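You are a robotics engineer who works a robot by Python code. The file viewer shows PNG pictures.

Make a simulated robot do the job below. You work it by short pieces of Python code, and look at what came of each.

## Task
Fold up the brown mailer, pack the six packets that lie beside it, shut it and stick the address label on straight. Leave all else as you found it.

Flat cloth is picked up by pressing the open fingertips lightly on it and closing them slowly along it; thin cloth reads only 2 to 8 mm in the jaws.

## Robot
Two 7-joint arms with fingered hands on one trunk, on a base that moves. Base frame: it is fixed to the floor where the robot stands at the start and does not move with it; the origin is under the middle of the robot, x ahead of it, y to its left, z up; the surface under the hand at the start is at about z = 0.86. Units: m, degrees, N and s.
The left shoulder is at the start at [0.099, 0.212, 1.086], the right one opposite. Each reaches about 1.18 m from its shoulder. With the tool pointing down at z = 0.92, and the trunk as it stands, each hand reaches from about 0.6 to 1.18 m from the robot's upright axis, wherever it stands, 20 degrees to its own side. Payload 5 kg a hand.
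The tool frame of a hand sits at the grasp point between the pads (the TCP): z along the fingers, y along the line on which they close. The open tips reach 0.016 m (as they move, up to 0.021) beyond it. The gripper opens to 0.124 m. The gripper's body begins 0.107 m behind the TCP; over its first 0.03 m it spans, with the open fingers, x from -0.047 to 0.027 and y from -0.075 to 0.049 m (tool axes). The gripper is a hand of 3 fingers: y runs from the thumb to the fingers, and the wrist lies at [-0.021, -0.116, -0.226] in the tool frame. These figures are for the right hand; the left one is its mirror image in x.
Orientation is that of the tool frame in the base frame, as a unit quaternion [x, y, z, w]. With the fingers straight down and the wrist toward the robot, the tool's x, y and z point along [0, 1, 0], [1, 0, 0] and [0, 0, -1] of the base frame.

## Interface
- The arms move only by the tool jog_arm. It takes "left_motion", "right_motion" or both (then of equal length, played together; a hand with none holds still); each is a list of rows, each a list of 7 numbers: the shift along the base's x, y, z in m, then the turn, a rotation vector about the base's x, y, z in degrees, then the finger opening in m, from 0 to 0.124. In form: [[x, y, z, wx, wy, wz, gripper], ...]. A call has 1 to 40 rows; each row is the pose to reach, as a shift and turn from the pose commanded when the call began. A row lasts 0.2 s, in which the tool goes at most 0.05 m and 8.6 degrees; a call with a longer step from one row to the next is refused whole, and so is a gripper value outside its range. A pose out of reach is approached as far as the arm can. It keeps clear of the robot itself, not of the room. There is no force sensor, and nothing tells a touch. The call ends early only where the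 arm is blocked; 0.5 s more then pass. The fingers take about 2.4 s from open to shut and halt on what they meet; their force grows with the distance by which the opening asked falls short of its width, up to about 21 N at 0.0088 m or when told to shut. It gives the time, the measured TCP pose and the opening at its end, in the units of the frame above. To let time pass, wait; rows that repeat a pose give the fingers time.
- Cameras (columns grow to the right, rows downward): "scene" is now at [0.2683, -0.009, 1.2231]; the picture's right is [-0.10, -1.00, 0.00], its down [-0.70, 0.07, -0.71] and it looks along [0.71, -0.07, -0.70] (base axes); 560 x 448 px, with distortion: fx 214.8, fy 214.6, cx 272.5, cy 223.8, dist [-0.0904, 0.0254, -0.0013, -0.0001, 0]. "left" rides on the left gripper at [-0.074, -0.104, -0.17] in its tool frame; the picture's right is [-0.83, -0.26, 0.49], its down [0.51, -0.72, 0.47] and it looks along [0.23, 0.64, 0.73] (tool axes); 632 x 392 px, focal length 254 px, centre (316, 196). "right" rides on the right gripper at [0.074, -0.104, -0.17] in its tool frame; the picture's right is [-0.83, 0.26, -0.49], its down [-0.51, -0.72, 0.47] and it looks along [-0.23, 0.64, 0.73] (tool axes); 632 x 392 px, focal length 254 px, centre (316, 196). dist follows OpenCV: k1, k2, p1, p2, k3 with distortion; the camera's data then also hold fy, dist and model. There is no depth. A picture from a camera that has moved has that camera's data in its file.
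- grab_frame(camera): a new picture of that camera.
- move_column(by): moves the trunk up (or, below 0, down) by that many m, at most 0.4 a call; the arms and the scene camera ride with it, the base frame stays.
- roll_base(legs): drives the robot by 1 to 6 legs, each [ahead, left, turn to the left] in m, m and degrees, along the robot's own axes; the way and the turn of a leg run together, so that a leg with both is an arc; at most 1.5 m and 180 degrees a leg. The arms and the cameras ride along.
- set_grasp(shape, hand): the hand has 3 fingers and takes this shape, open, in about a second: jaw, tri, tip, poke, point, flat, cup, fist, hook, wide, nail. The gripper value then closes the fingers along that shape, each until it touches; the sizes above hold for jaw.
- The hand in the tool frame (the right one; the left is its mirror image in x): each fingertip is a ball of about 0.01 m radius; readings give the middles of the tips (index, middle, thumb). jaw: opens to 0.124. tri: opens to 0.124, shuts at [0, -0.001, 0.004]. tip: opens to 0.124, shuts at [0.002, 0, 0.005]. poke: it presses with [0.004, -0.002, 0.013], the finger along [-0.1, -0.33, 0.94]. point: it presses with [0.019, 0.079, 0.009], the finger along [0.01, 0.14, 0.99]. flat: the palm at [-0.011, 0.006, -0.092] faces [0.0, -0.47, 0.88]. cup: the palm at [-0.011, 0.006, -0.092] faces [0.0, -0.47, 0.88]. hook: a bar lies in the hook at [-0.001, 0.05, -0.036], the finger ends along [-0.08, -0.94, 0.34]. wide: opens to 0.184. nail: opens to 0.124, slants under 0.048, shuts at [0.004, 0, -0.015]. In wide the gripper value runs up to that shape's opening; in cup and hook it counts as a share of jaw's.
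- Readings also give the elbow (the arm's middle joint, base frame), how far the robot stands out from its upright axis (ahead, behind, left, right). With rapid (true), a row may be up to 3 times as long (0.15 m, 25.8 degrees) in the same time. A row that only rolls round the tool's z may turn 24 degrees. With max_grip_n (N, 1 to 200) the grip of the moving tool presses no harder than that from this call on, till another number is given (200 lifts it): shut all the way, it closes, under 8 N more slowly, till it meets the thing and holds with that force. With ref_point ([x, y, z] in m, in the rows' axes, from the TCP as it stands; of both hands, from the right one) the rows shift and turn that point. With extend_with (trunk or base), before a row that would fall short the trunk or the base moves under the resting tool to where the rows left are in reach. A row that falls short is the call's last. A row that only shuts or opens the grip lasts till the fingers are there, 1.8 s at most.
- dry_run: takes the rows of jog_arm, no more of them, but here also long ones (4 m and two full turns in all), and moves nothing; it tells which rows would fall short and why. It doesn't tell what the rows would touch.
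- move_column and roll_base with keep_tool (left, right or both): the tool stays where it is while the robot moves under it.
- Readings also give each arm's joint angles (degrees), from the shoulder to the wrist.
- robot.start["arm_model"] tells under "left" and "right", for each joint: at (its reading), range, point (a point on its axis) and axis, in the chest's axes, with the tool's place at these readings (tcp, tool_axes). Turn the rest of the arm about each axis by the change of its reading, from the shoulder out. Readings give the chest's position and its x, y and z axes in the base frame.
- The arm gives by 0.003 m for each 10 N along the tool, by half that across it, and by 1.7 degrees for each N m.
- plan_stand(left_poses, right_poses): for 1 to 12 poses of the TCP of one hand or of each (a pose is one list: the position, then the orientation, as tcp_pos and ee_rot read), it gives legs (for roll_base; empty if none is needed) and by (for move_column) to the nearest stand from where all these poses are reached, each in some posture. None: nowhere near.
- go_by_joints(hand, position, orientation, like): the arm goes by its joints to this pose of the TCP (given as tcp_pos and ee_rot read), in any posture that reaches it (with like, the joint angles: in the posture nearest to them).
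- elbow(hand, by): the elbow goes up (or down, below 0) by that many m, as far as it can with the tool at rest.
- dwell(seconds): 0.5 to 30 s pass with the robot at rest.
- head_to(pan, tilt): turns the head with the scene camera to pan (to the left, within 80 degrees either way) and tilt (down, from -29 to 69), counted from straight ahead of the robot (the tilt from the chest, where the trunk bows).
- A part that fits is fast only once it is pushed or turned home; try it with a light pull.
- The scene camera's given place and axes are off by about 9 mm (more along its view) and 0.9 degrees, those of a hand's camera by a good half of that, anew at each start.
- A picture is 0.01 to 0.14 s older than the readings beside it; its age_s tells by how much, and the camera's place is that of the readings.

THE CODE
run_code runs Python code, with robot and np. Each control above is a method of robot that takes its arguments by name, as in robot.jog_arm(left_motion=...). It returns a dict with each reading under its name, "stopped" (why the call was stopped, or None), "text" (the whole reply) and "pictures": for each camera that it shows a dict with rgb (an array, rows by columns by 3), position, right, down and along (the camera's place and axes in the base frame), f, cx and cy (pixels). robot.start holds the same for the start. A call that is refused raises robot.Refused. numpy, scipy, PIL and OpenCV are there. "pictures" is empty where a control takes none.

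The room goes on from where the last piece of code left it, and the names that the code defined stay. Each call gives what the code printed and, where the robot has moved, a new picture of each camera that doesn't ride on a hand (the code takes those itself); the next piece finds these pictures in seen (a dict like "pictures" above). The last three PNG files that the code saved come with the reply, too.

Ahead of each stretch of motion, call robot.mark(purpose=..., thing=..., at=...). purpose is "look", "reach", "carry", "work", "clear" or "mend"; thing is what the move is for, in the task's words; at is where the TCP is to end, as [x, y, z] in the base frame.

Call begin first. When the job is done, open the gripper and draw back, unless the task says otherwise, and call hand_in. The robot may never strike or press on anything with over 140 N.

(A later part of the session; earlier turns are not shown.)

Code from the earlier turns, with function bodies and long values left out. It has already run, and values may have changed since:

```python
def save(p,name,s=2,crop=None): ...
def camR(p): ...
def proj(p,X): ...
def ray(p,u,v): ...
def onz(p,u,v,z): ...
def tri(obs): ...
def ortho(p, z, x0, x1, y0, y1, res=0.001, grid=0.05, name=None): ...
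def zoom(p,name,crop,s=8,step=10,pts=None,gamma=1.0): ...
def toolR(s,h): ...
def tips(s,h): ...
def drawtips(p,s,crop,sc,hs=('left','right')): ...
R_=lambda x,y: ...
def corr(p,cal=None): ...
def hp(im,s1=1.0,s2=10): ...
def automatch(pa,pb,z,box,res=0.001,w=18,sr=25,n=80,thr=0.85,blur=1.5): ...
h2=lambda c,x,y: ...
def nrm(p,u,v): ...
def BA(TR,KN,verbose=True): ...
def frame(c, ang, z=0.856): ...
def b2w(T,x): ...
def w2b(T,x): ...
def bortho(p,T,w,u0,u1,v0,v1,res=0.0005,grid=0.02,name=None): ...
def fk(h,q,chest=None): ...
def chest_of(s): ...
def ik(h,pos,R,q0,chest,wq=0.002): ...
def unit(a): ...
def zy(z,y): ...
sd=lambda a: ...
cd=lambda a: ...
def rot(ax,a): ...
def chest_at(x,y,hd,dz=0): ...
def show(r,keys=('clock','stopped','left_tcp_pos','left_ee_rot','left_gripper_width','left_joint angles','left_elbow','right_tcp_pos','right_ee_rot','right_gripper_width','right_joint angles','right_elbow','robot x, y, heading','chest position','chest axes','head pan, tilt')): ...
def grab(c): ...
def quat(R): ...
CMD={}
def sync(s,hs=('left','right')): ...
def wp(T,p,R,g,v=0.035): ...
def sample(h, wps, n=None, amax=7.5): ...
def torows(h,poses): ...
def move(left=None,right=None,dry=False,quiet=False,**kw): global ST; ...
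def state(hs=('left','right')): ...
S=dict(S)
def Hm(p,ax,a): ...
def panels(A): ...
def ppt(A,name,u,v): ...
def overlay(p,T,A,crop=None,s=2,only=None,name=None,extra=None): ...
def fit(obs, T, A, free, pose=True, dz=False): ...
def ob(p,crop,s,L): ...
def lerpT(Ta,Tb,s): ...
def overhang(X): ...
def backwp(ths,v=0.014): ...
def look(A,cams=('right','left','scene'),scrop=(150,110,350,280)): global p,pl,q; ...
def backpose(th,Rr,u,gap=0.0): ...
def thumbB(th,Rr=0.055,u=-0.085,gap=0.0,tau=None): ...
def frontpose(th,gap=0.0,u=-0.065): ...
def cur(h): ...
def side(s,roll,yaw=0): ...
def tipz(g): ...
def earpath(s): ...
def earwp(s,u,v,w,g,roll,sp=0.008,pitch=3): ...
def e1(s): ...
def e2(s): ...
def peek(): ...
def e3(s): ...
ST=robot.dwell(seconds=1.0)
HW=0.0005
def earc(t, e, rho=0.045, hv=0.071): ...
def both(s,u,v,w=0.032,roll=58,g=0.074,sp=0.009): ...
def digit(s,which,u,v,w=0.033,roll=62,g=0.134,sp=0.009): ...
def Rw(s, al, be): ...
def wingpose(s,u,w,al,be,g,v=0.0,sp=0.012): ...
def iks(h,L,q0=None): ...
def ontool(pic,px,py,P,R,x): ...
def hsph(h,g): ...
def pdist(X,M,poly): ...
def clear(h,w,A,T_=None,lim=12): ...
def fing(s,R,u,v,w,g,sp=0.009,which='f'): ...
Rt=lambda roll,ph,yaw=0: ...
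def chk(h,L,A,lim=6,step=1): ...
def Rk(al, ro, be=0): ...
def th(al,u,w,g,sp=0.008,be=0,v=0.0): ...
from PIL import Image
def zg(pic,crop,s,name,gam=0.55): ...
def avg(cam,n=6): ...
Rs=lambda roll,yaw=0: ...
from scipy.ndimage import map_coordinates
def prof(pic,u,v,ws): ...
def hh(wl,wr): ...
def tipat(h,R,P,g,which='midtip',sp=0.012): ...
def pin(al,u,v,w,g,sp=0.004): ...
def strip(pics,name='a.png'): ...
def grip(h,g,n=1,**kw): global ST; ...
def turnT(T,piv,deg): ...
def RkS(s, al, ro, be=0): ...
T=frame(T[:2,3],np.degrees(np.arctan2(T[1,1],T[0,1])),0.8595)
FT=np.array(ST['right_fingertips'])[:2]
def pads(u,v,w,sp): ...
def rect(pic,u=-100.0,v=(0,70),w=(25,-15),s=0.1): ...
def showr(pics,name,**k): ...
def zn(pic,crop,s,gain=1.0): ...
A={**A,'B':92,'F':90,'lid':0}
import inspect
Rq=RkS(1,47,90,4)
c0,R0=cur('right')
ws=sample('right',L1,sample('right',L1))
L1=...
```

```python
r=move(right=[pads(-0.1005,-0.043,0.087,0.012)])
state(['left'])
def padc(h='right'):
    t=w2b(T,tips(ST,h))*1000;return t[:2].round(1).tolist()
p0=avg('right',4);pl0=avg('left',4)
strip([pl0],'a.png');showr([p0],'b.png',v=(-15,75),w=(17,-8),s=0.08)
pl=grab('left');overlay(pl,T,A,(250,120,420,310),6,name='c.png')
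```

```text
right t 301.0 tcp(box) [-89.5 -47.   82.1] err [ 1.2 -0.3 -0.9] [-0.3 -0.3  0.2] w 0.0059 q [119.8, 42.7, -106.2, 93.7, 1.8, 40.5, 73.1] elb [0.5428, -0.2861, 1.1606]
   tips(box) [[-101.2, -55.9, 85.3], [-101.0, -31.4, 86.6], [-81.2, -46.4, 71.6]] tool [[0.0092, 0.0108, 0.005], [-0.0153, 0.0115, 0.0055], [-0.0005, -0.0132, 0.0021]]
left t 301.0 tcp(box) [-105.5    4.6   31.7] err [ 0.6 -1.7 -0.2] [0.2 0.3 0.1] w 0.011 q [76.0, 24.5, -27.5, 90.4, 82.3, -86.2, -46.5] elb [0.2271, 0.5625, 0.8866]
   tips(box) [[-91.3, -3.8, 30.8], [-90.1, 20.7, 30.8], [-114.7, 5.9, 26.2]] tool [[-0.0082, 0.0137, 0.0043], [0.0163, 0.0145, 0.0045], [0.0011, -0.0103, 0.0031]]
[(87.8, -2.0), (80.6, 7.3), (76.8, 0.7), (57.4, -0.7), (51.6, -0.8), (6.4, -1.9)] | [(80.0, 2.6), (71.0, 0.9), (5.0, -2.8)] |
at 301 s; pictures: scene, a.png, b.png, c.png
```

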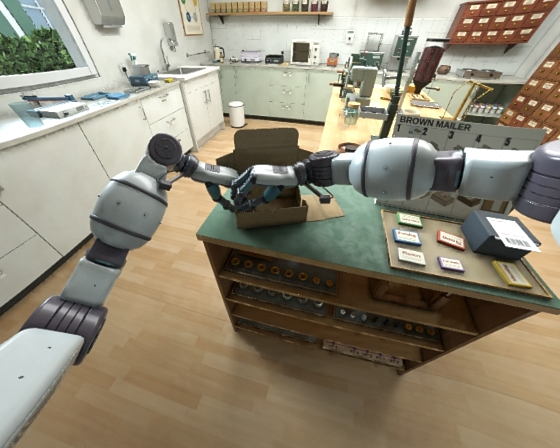

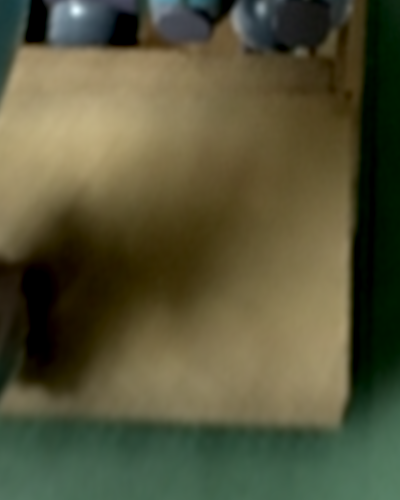

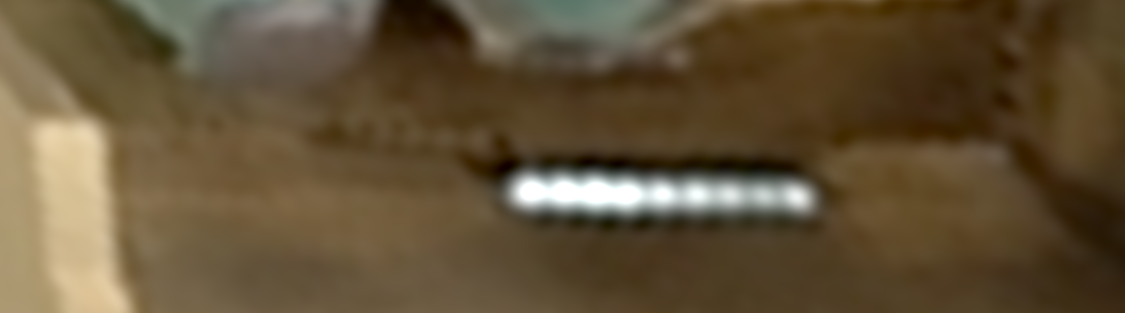

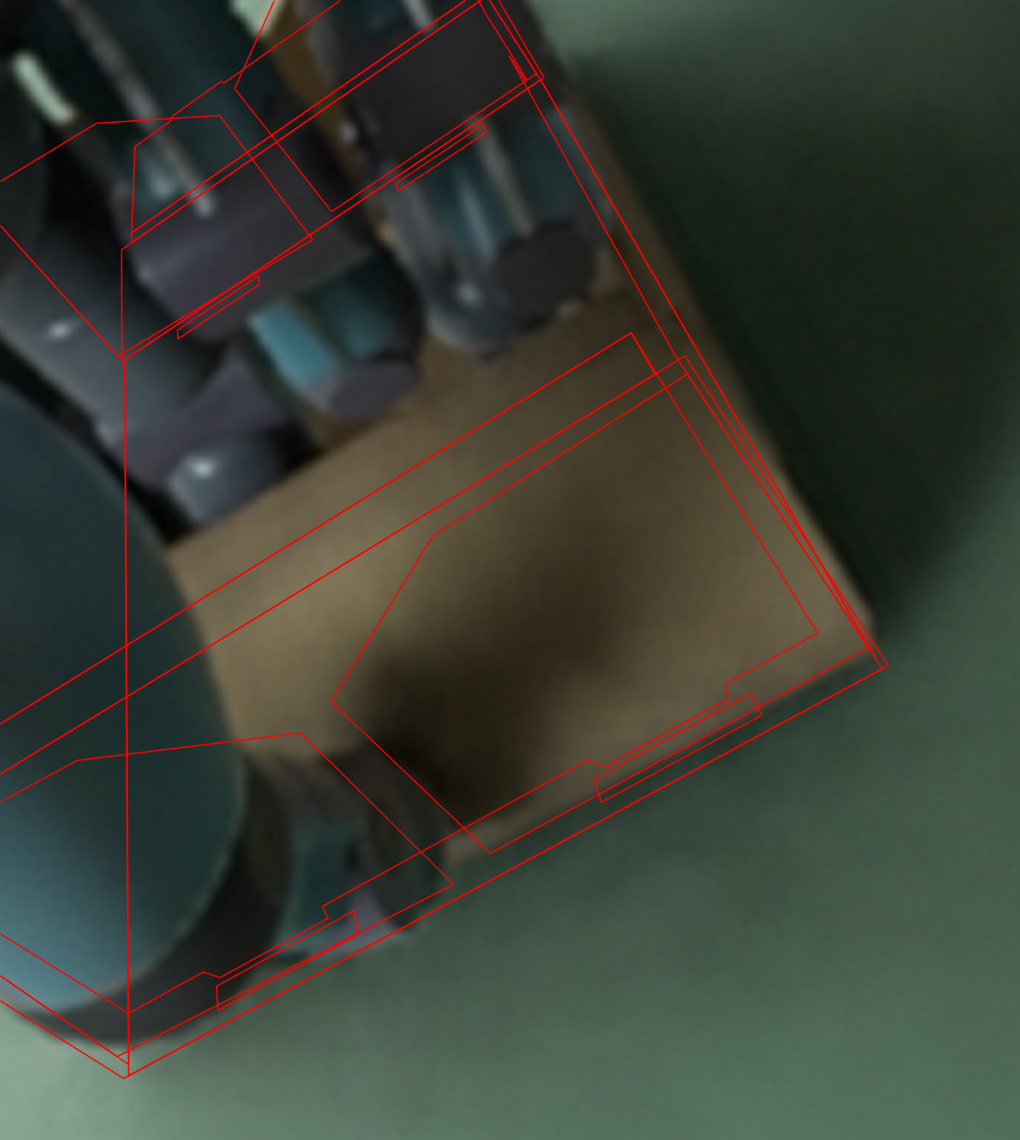

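```python
robot.mark(purpose='work',thing='left inner wall of the mailer, tabs into their slots',at=[float(x) for x in pads(-0.0995,-0.042,0.068,0.01)[0]])
r=grip('left',0.0,1,max_grip_n=10)
r=move(right=[pads(-0.0995,-0.043,0.082,0.004),pads(-0.0995,-0.0425,0.074,0.002)],max_grip_n=200)
state(['left'])
p1=avg('right',4);pl1=avg('left',4)
strip([pl0,pl1],'a.png');showr([p0,p1],'b.png',v=(-15,75),w=(17,-8),s=0.08)
pl=grab('left');overlay(pl,T,A,(250,120,420,310),5,name='c.png')
```

```text
left t 301.3 tcp(box) [-105.4    4.6   31.6] err [ 0.7 -1.7 -0.3] [0.2 0.3 0.1] w 0.011 q [76.0, 24.5, -27.5, 90.4, 82.3, -86.2, -46.5] elb [0.2271, 0.5625, 0.8866]
   tips(box) [[-91.2, -3.8, 30.7], [-90.0, 20.7, 30.7], [-114.6, 5.9, 26.1]] tool [[-0.0082, 0.0137, 0.0043], [0.0163, 0.0145, 0.0045], [0.0011, -0.0103, 0.0031]]
right t 303.0 tcp(box) [-89.1 -47.9  74.1] err [ 0.6 -1.6  4.1] [-0.1 -0.  -0. ] w 0.0057 q [118.4, 42.6, -105.7, 93.1, 1.9, 40.9, 71.9] elb [0.5435, -0.2887, 1.1508]
   tips(box) [[-102.7, -56.7, 78.6], [-102.6, -31.9, 79.5], [-80.8, -47.2, 63.6]] tool [[0.0092, 0.013, 0.0054], [-0.0156, 0.0136, 0.0064], [-0.0005, -0.0132, 0.0021]]
left t 303.0 tcp(box) [-104.6    6.2   31.5] err [ 1.5 -0.1 -0.4] [ 0.3  0.2 -0. ] w 0.01 q [75.9, 24.5, -27.5, 90.3, 82.3, -86.1, -46.6] elb [0.229, 0.5616, 0.8873]
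   tips(box) [[-91.6, -1.5, 31.1], [-89.7, 21.2, 31.1], [-115.6, 7.4, 25.1]] tool [[-0.0075, 0.0126, 0.0035], [0.0153, 0.0141, 0.0039], [0.001, -0.0123, 0.0036]]
[(87.8, -2.0), (80.6, 7.3), (76.8, 0.7), (57.4, -0.7), (51.6, -0.8), (6.4, -1.9)] | [(80.0, 2.6), (71.0, 0.9), (5.0, -2.8)] | 
[(86.0, -1.5), (79.8, -1.4), (76.8, 4.4), (73.4, 0.8), (3.4, -1.6)] | [(85.0, -0.8), (81.4, -3.9), (69.6, -2.0), (65.8, 2.0), (1.0, -1.8)] |
at 303 s; pictures: scene, a.png, b.png, c.png
```

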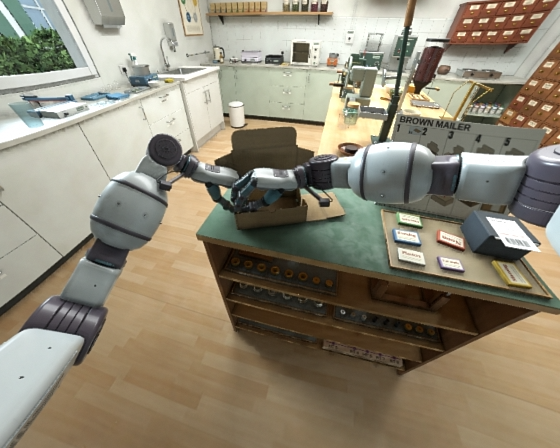

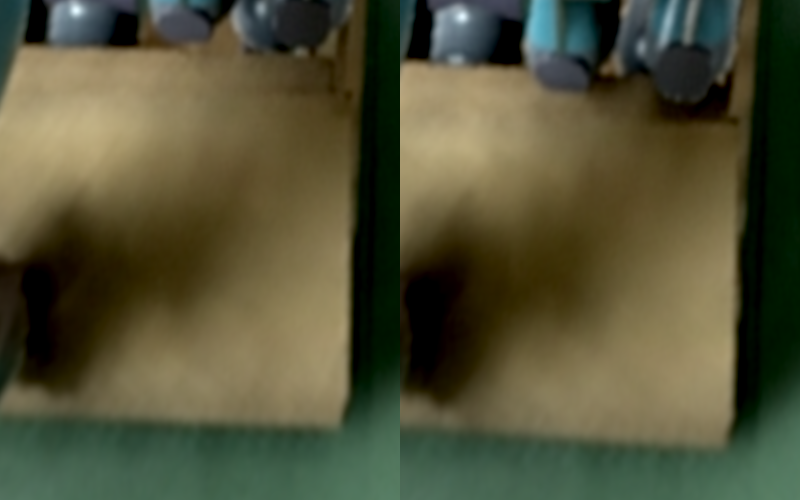

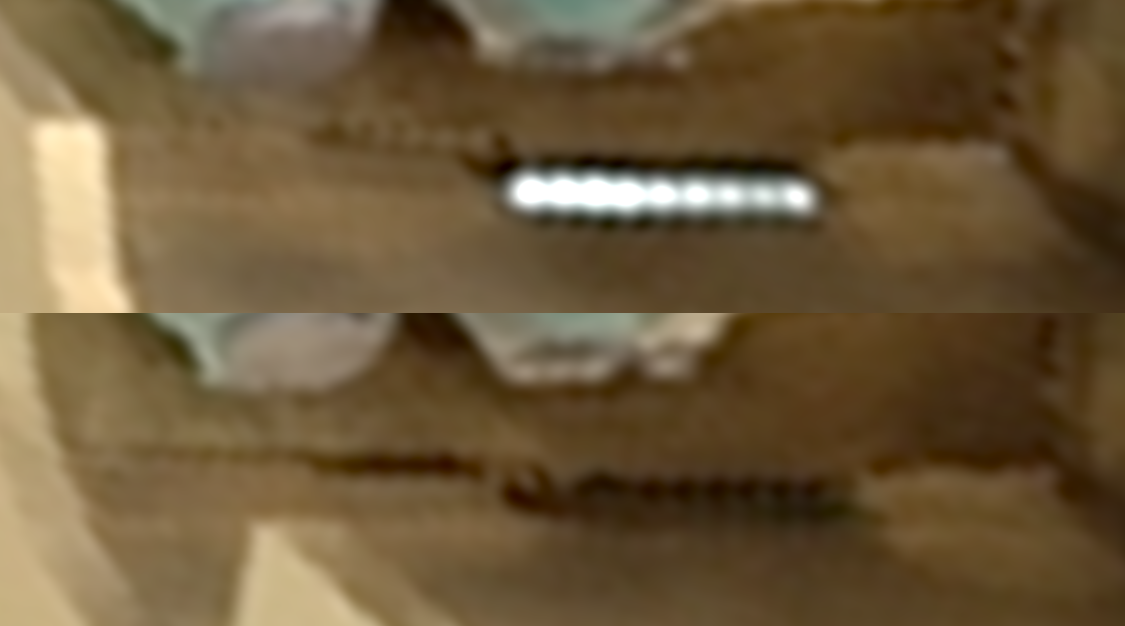

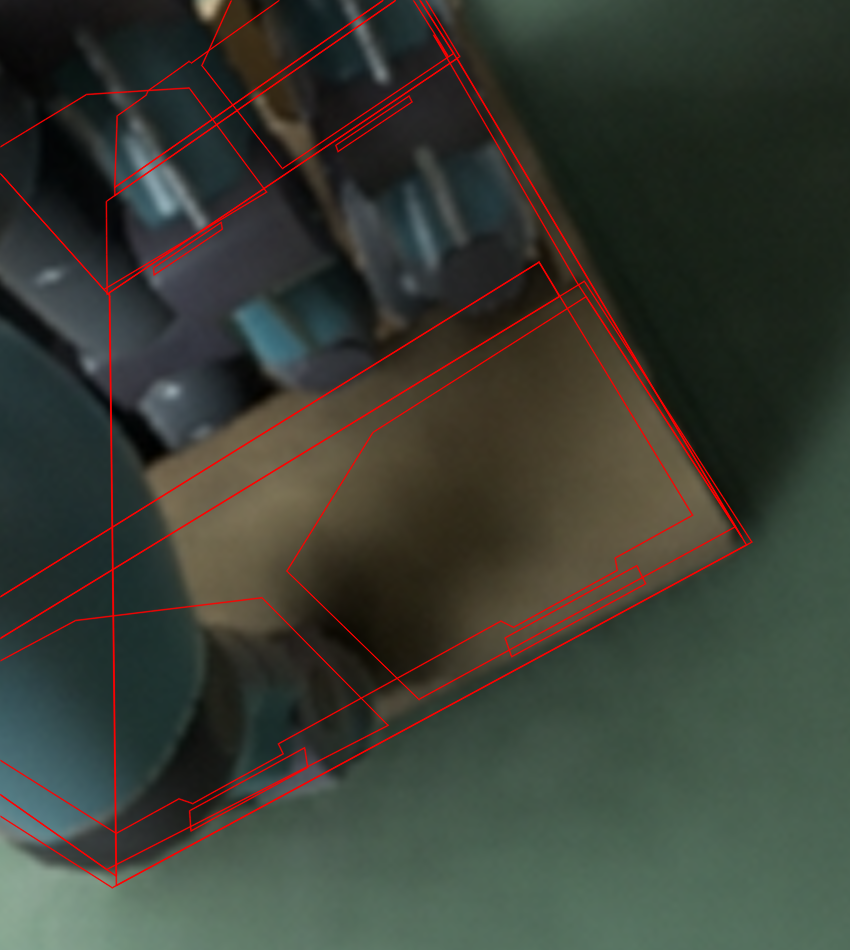

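```python
r=move(right=[pads(-0.0985,-0.042,0.0675,0.002)])
state(['left'])
p2=avg('right',4);pl2=avg('left',4)
strip([pl0,pl1,pl2],'a.png');showr([p0,p1,p2],'b.png',v=(-15,75),w=(17,-8),s=0.08)
pl=grab('left');overlay(pl,T,A,(250,120,420,310),5,name='c.png')
print([l for l in r['text'].split('\n') if l.split(':')[0] not in S])
```

```text
right t 304.4 tcp(box) [-87.3 -47.5  72.6] err [ 1.4 -1.7  9.1] [0.2 0.4 0.3] w 0.0062 q [118.0, 42.6, -105.3, 92.6, 2.0, 41.4, 71.4] elb [0.5433, -0.2869, 1.1493]
   tips(box) [[-100.3, -56.2, 77.1], [-101.0, -31.3, 79.2], [-79.1, -46.7, 62.0]] tool [[0.009, 0.0126, 0.0051], [-0.0159, 0.0144, 0.0058], [-0.0005, -0.0132, 0.0021]]
left t 304.4 tcp(box) [-104.4    5.9   30.9] err [ 1.7 -0.4 -1. ] [ 0.2  0.4 -0. ] w 0.01 q [75.9, 24.4, -27.6, 90.2, 82.3, -86.2, -46.6] elb [0.229, 0.5616, 0.8873]
   tips(box) [[-91.4, -1.8, 30.4], [-89.4, 20.6, 30.7], [-115.5, 7.1, 24.5]] tool [[-0.0075, 0.0126, 0.0035], [0.015, 0.0142, 0.0037], [0.001, -0.0123, 0.0036]]
[(87.8, -2.0), (80.6, 7.3), (76.8, 0.7), (57.4, -0.7), (51.6, -0.8), (6.4, -1.9)] | [(80.0, 2.6), (71.0, 0.9), (5.0, -2.8)] | 
[(86.0, -1.5), (79.8, -1.4), (76.8, 4.4), (73.4, 0.8), (3.4, -1.6)] | [(85.0, -0.8), (81.4, -3.9), (69.6, -2.0), (65.8, 2.0), (1.0, -1.8)] | 
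[(86.6, -1.8), (77.4, 6.4), (50.0, -0.7), (4.2, -1.4)] | [(86.8, 0.8), (82.2, -4.4), (71.0, -0.8), (67.2, 1.7), (2.2, -1.9)] | 
[]
at 304 s; pictures: scene, a.png, b.png, c.png
```

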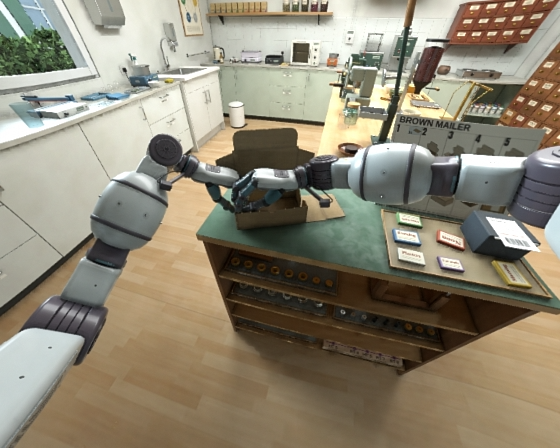

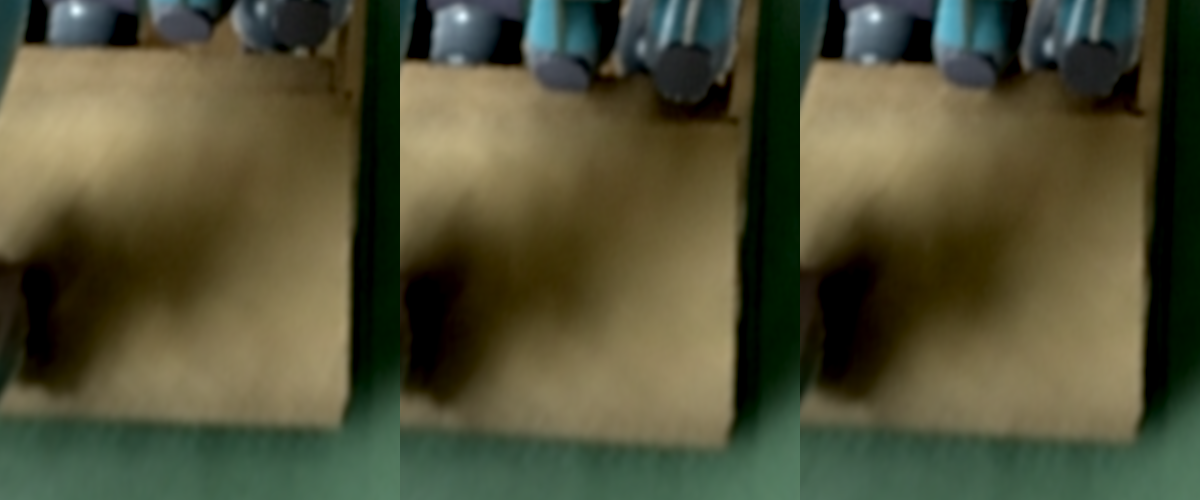

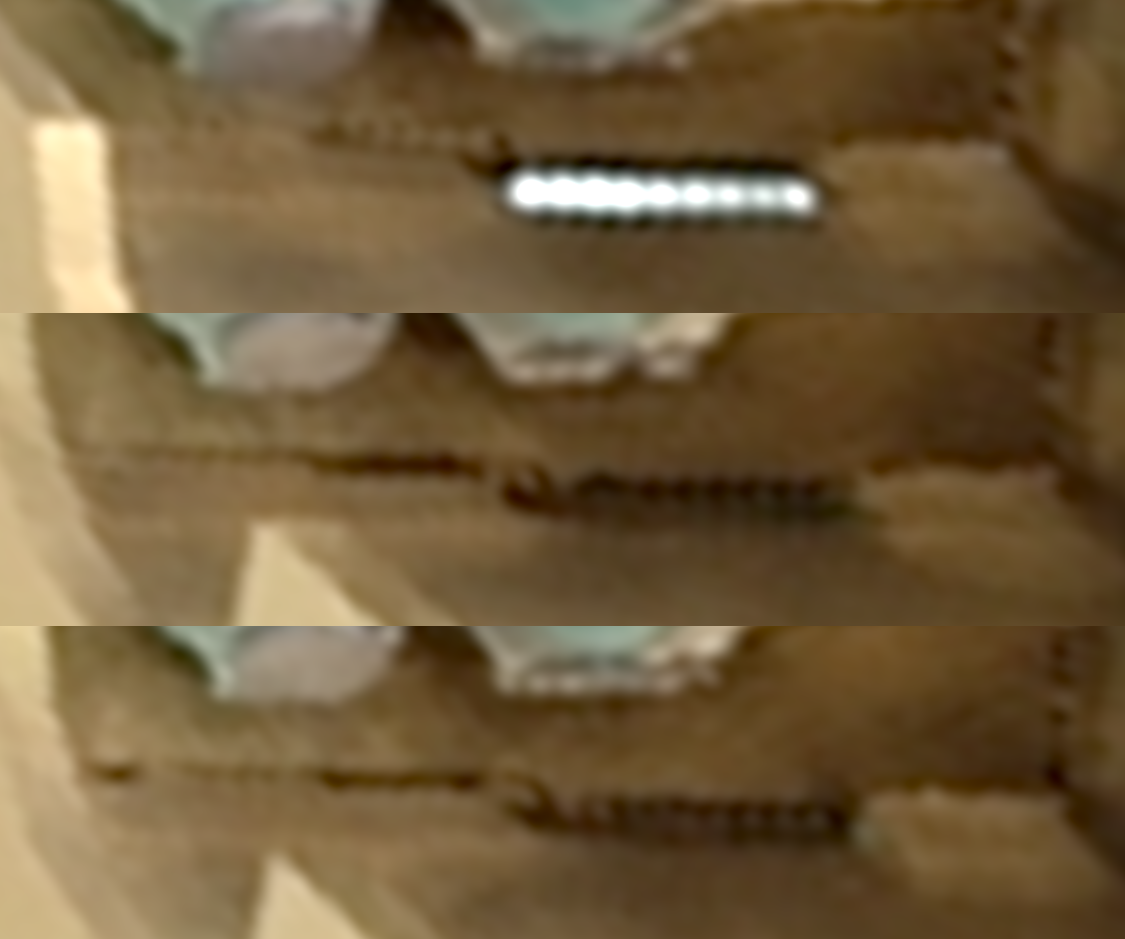

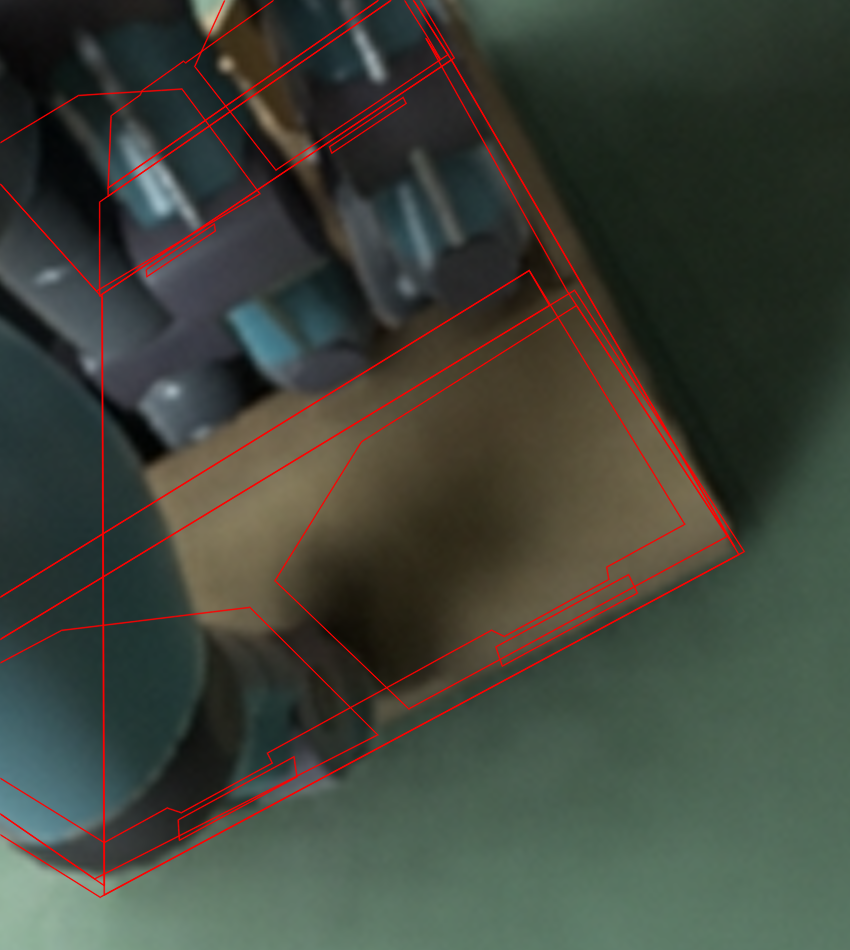

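```python
p=grab('right');overlay(p,T,A,(220,220,420,392),6,name='a.png')
q=grab('scene');overlay(q,T,A,(210,150,330,240),9,name='b.png')
zg(p2,(290,265,370,345),12,'c.png',0.6)
```

```text
at 304 s; pictures: a.png, b.png, c.png
```

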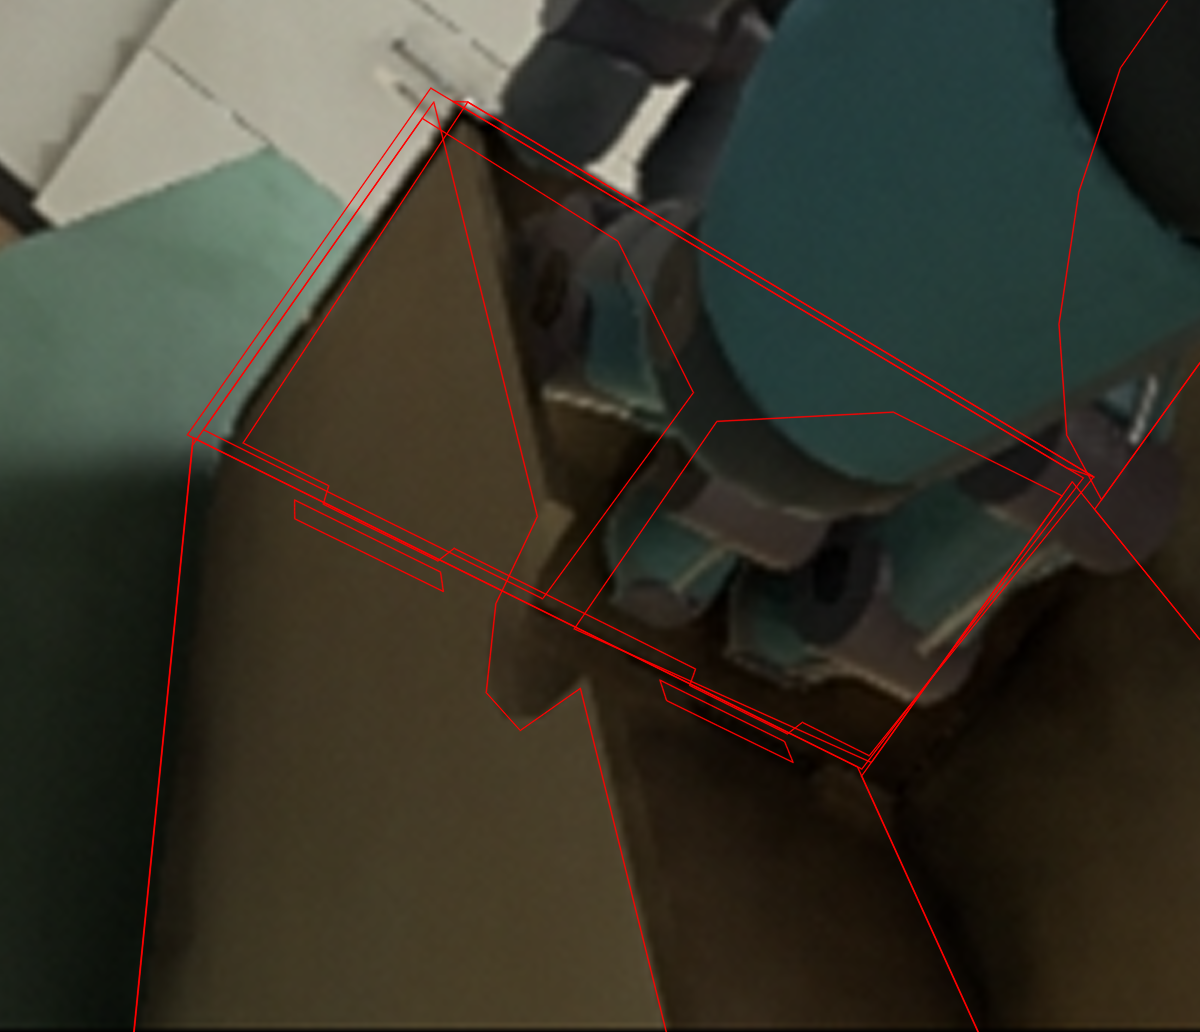

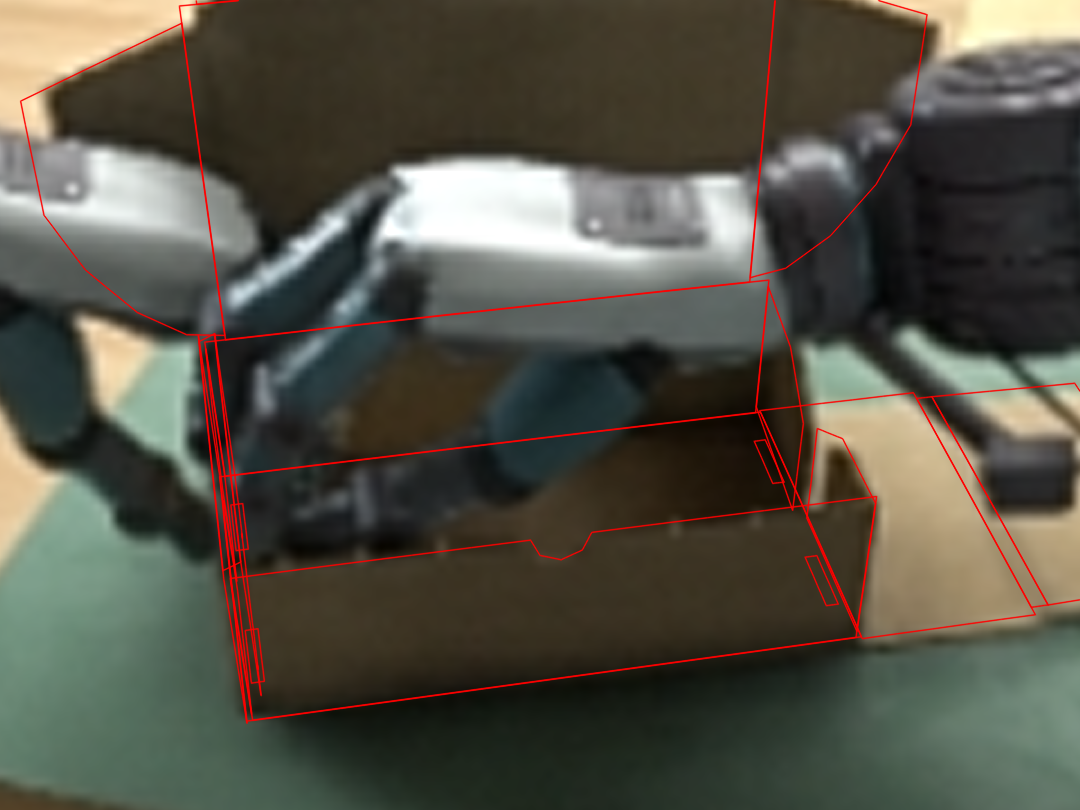

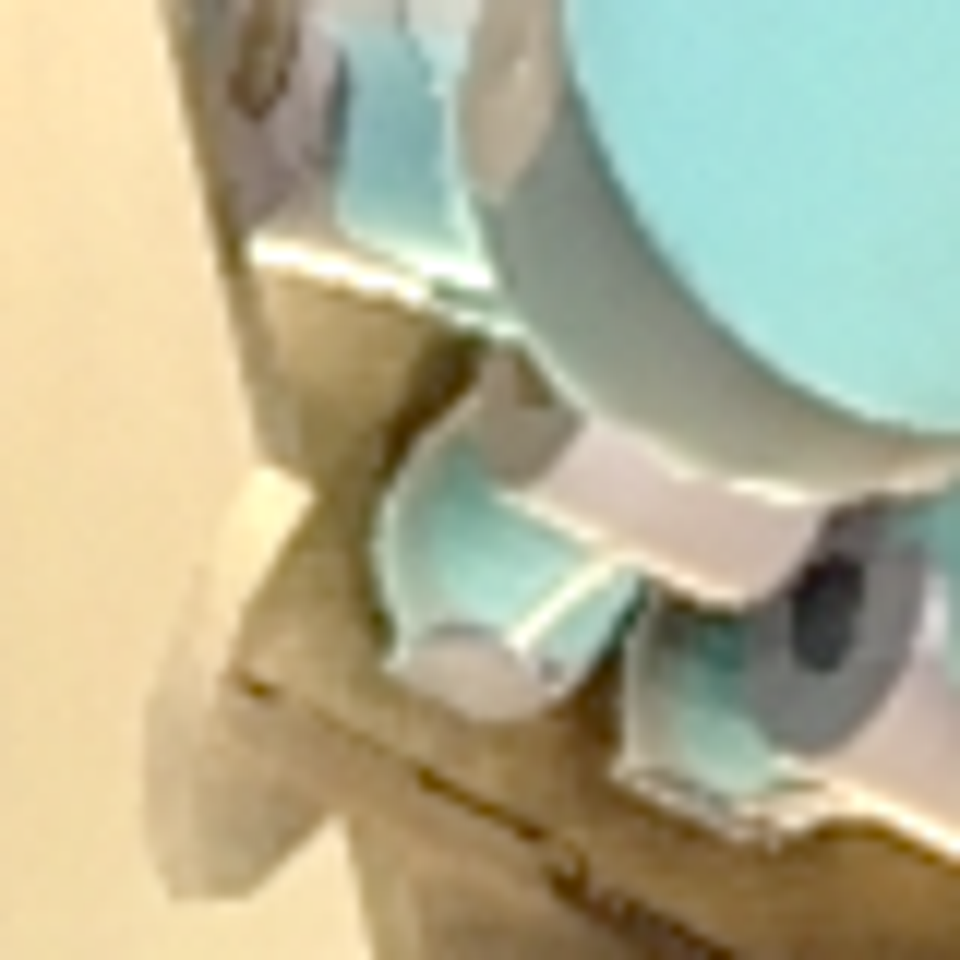

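```python
r=grip('left',0.022,3)
state(['right'])
p3=avg('right',4);pl3=avg('left',4)
strip([pl1,pl2,pl3],'a.png');showr([p1,p2,p3],'b.png',v=(-15,75),w=(17,-8),s=0.08)
zg(p3,(290,280,390,370),10,'c.png',0.6)
```

```text
left t 306.3 tcp(box) [-104.2    5.    33.2] err [ 1.8 -1.3  1.3] [ 0.1  0.  -0. ] w 0.0222 q [76.0, 24.4, -27.5, 90.3, 82.5, -86.2, -46.5] elb [0.2257, 0.5609, 0.8904]
   tips(box) [[-84.0, -4.1, 34.2], [-82.8, 19.0, 34.0], [-122.4, 6.2, 26.2]] tool [[-0.0087, 0.02, 0.0039], [0.0144, 0.0207, 0.0044], [0.0009, -0.0193, 0.0024]]
right t 306.3 tcp(box) [-87.9 -46.1  73.6] err [ 0.8 -0.3 10.1] [0.3 0.5 0.1] w 0.0067 q [117.8, 42.5, -105.2, 92.6, 2.0, 41.3, 71.3] elb [0.5415, -0.2884, 1.1509]
   tips(box) [[-98.6, -54.5, 77.5], [-99.6, -29.5, 79.4], [-79.7, -45.4, 63.0]] tool [[0.0086, 0.0105, 0.0039], [-0.0164, 0.0124, 0.0051], [-0.0005, -0.0132, 0.0021]]
[(86.0, -1.5), (79.8, -1.4), (76.8, 4.4), (73.4, 0.8), (3.4, -1.6)] | [(85.0, -0.8), (81.4, -3.9), (69.6, -2.0), (65.8, 2.0), (1.0, -1.8)] | 
[(86.6, -1.8), (77.4, 6.4), (50.0, -0.7), (4.2, -1.4)] | [(86.8, 0.8), (82.2, -4.4), (71.0, -0.8), (67.2, 1.7), (2.2, -1.9)] | 
[(86.2, 1.0), (82.4, -1.2), (80.0, -1.0), (77.6, 5.0), (69.2, 2.0), (50.4, -0.7), (48.2, -0.8), (44.0, -0.7)] | [(88.2, -0.8), (82.8, -3.2), (68.4, 2.3), (2.4, -1.3)] |
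at 306 s; pictures: scene, a.png, b.png, c.png
```

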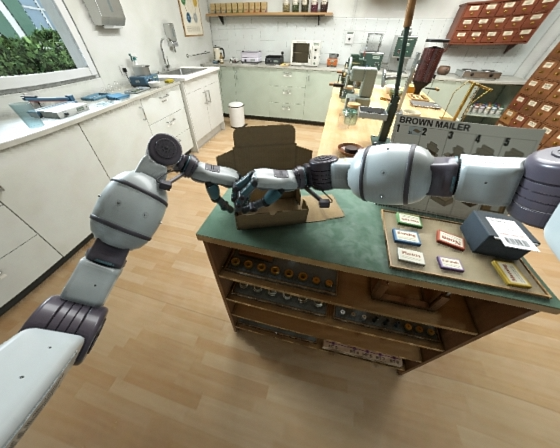

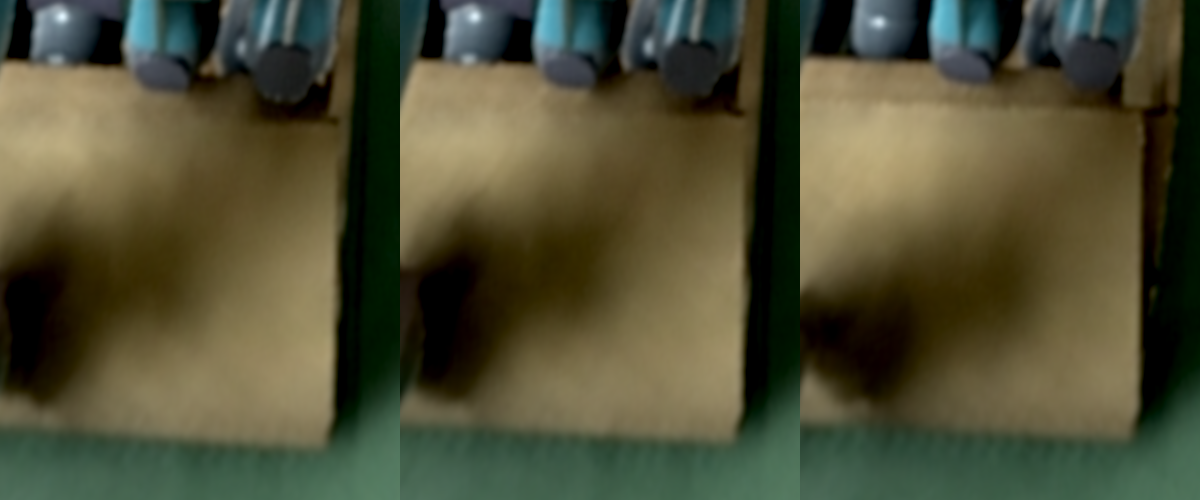

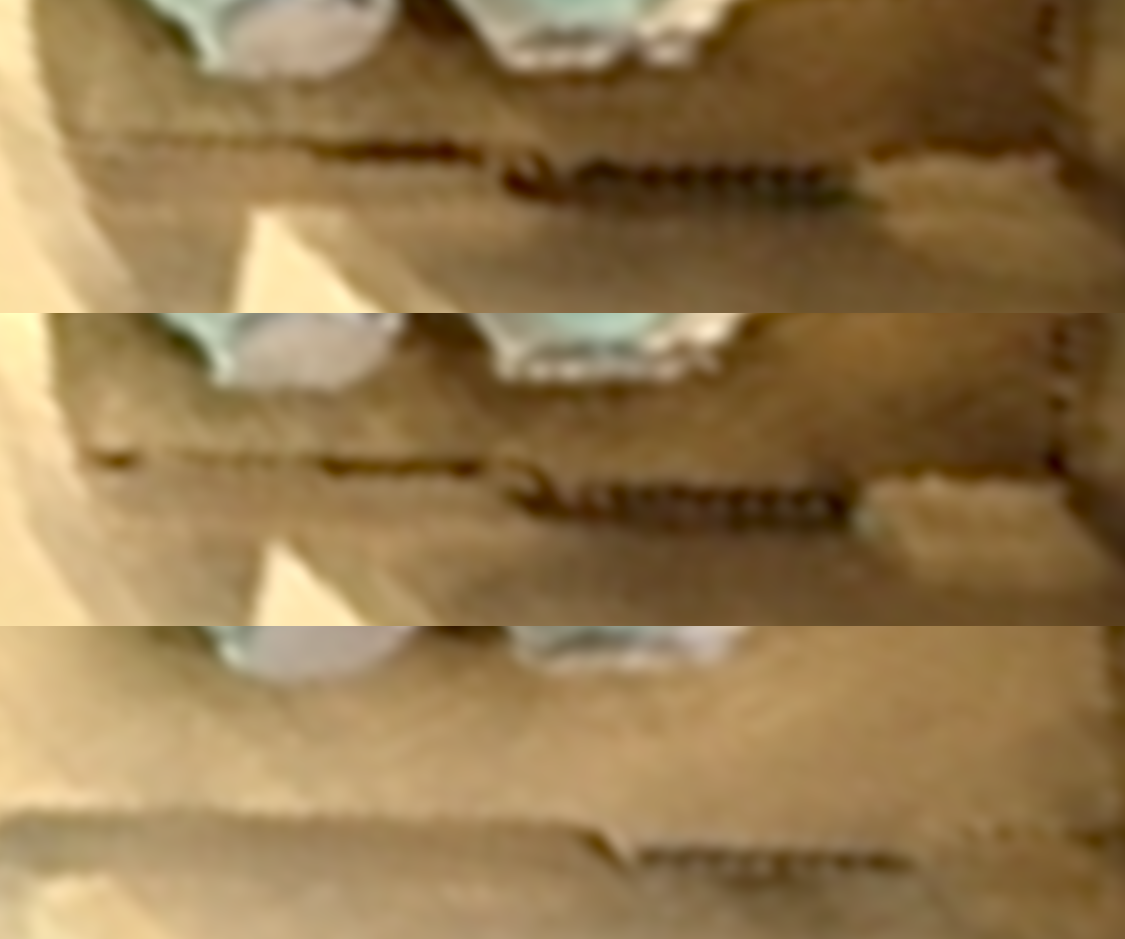

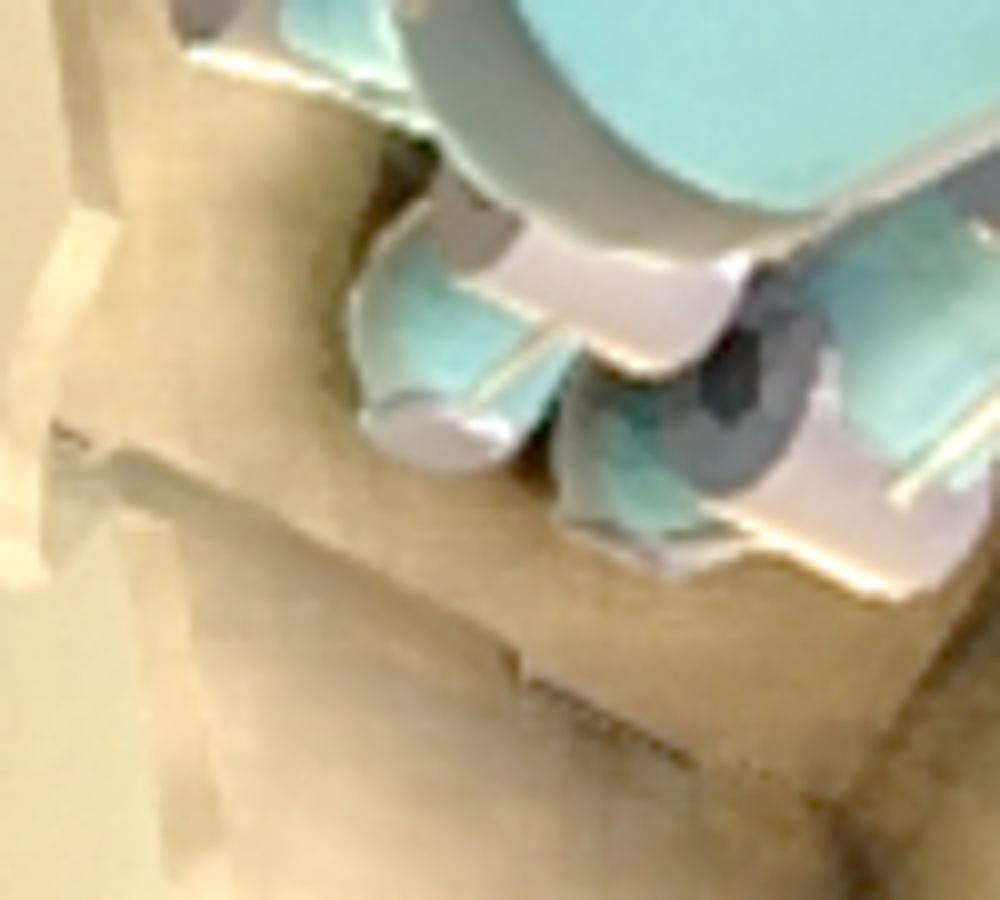

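```python
print(HW)
for nm,pc in (('p0',p0),('p2',p2),('p3',p3),('pl2',pl2),('pl3',pl3)):
    c=corr(pc);print(nm,(w2b(T,np.array(c['position']))*1000).round(1))
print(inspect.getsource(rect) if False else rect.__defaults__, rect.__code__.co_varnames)
p3b=avg('right',12);pl3b=avg('left',12)
zg(pl3b,(330,150,400,220),14,'a.png',0.7)
zg(p3b,(325,330,385,375),16,'b.png',0.7)
zg(p3b,(260,215,330,285),14,'c.png',0.6)
```

```text
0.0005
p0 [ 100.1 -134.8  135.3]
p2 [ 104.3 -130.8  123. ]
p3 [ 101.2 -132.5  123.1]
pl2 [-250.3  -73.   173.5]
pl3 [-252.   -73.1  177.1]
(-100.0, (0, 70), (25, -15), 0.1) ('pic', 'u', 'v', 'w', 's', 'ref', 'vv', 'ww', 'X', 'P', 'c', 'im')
at 306 s; pictures: a.png, b.png, c.png
```

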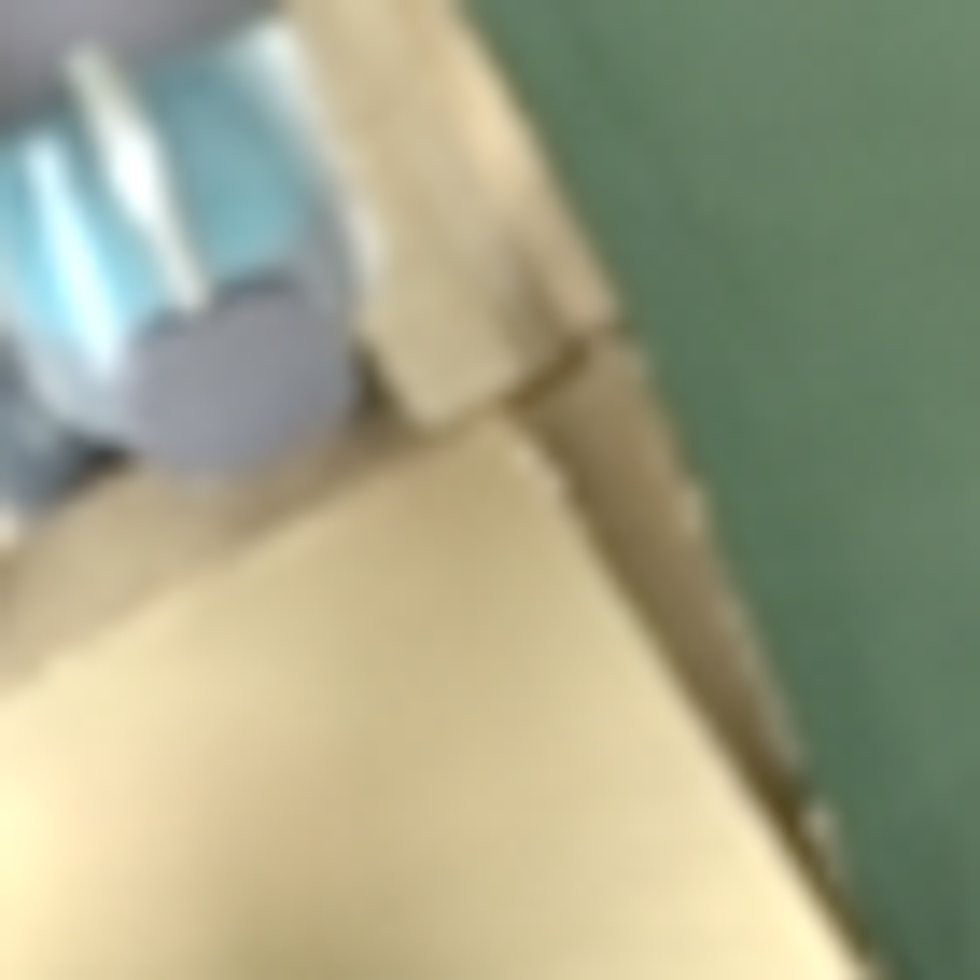

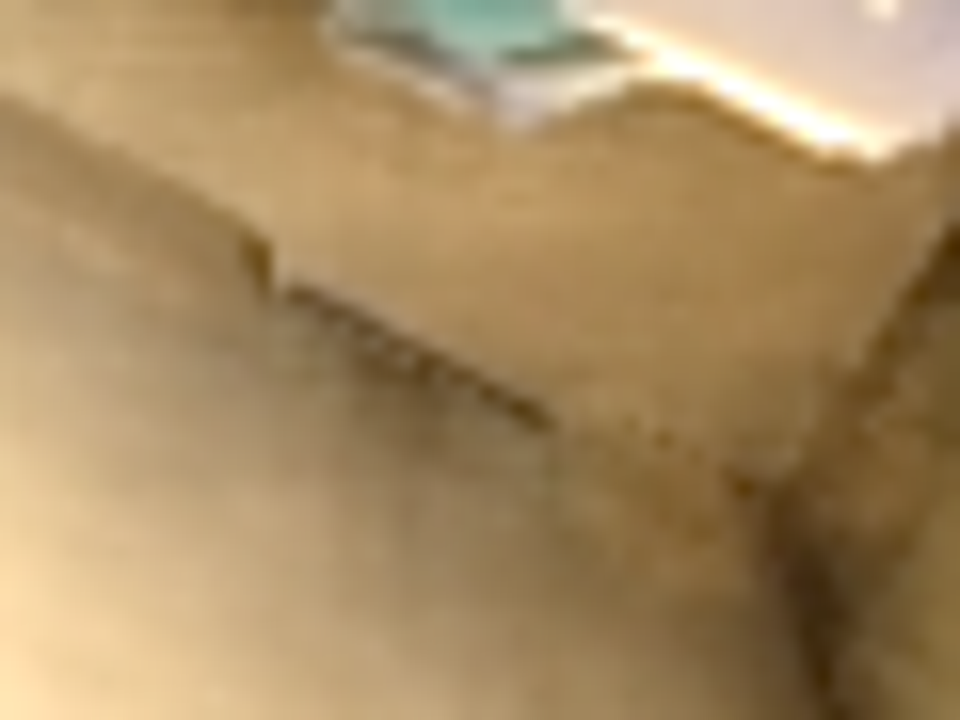

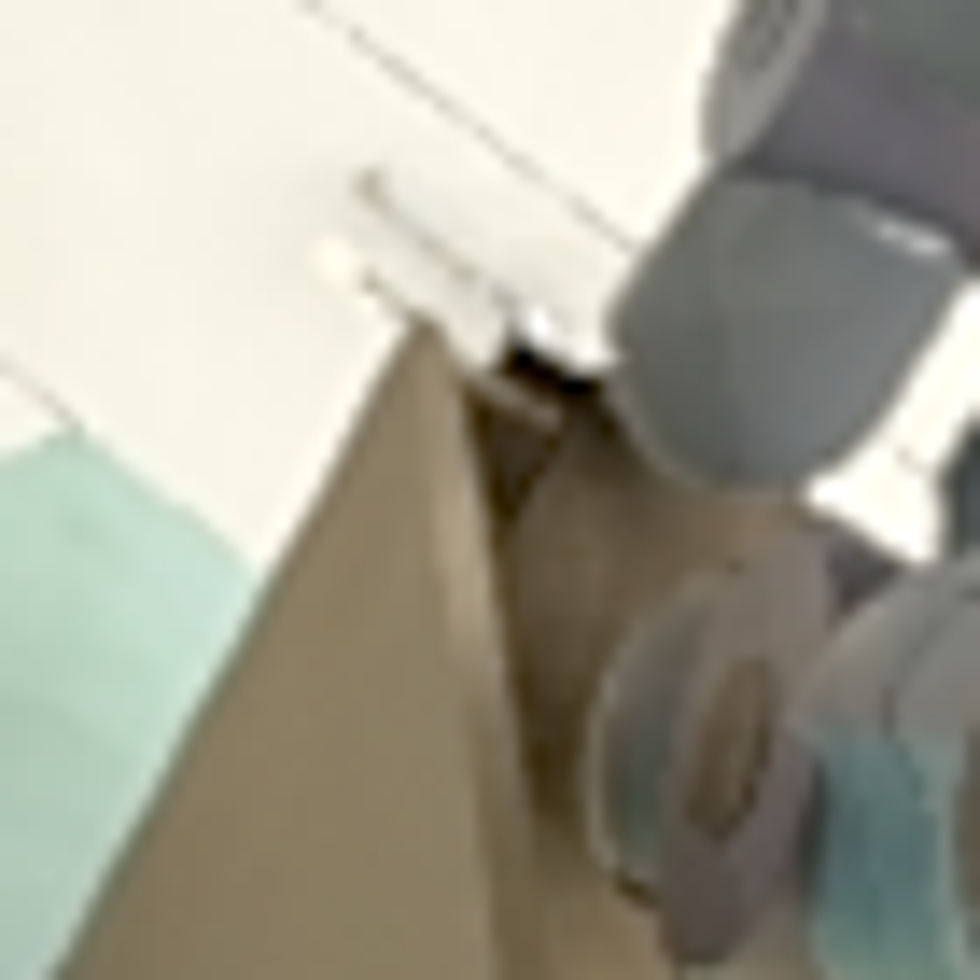

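```python
showr([p0,p1,p2,p3b],'a.png',u=-103.,v=(-80,-10),w=(80,58),s=0.07)
def rectL(pic,u=-108,v=(-10,-80),w=(88,58),s=0.07):
    ref=corr(pic)
    vv,ww=np.meshgrid(np.arange(v[0],v[1],-s),np.arange(w[0],w[1],-s))
    X=np.stack([np.full_like(vv,u),vv,ww],-1).reshape(-1,3)/1000
    P=np.array(proj(ref,b2w(T,X)));return np.stack([map_coordinates(pic['rgb'][...,c].astype(float),[P[:,1],P[:,0]],order=3) for c in range(3)],-1).reshape(*vv.shape,3)
im=np.vstack([rectL(x) for x in (pl0,pl2,pl3b)]);Image.fromarray((((im-45)/110).clip(0,1)*255).astype('uint8')).save('b.png')
```

```text
at 306 s; pictures: a.png, b.png
```

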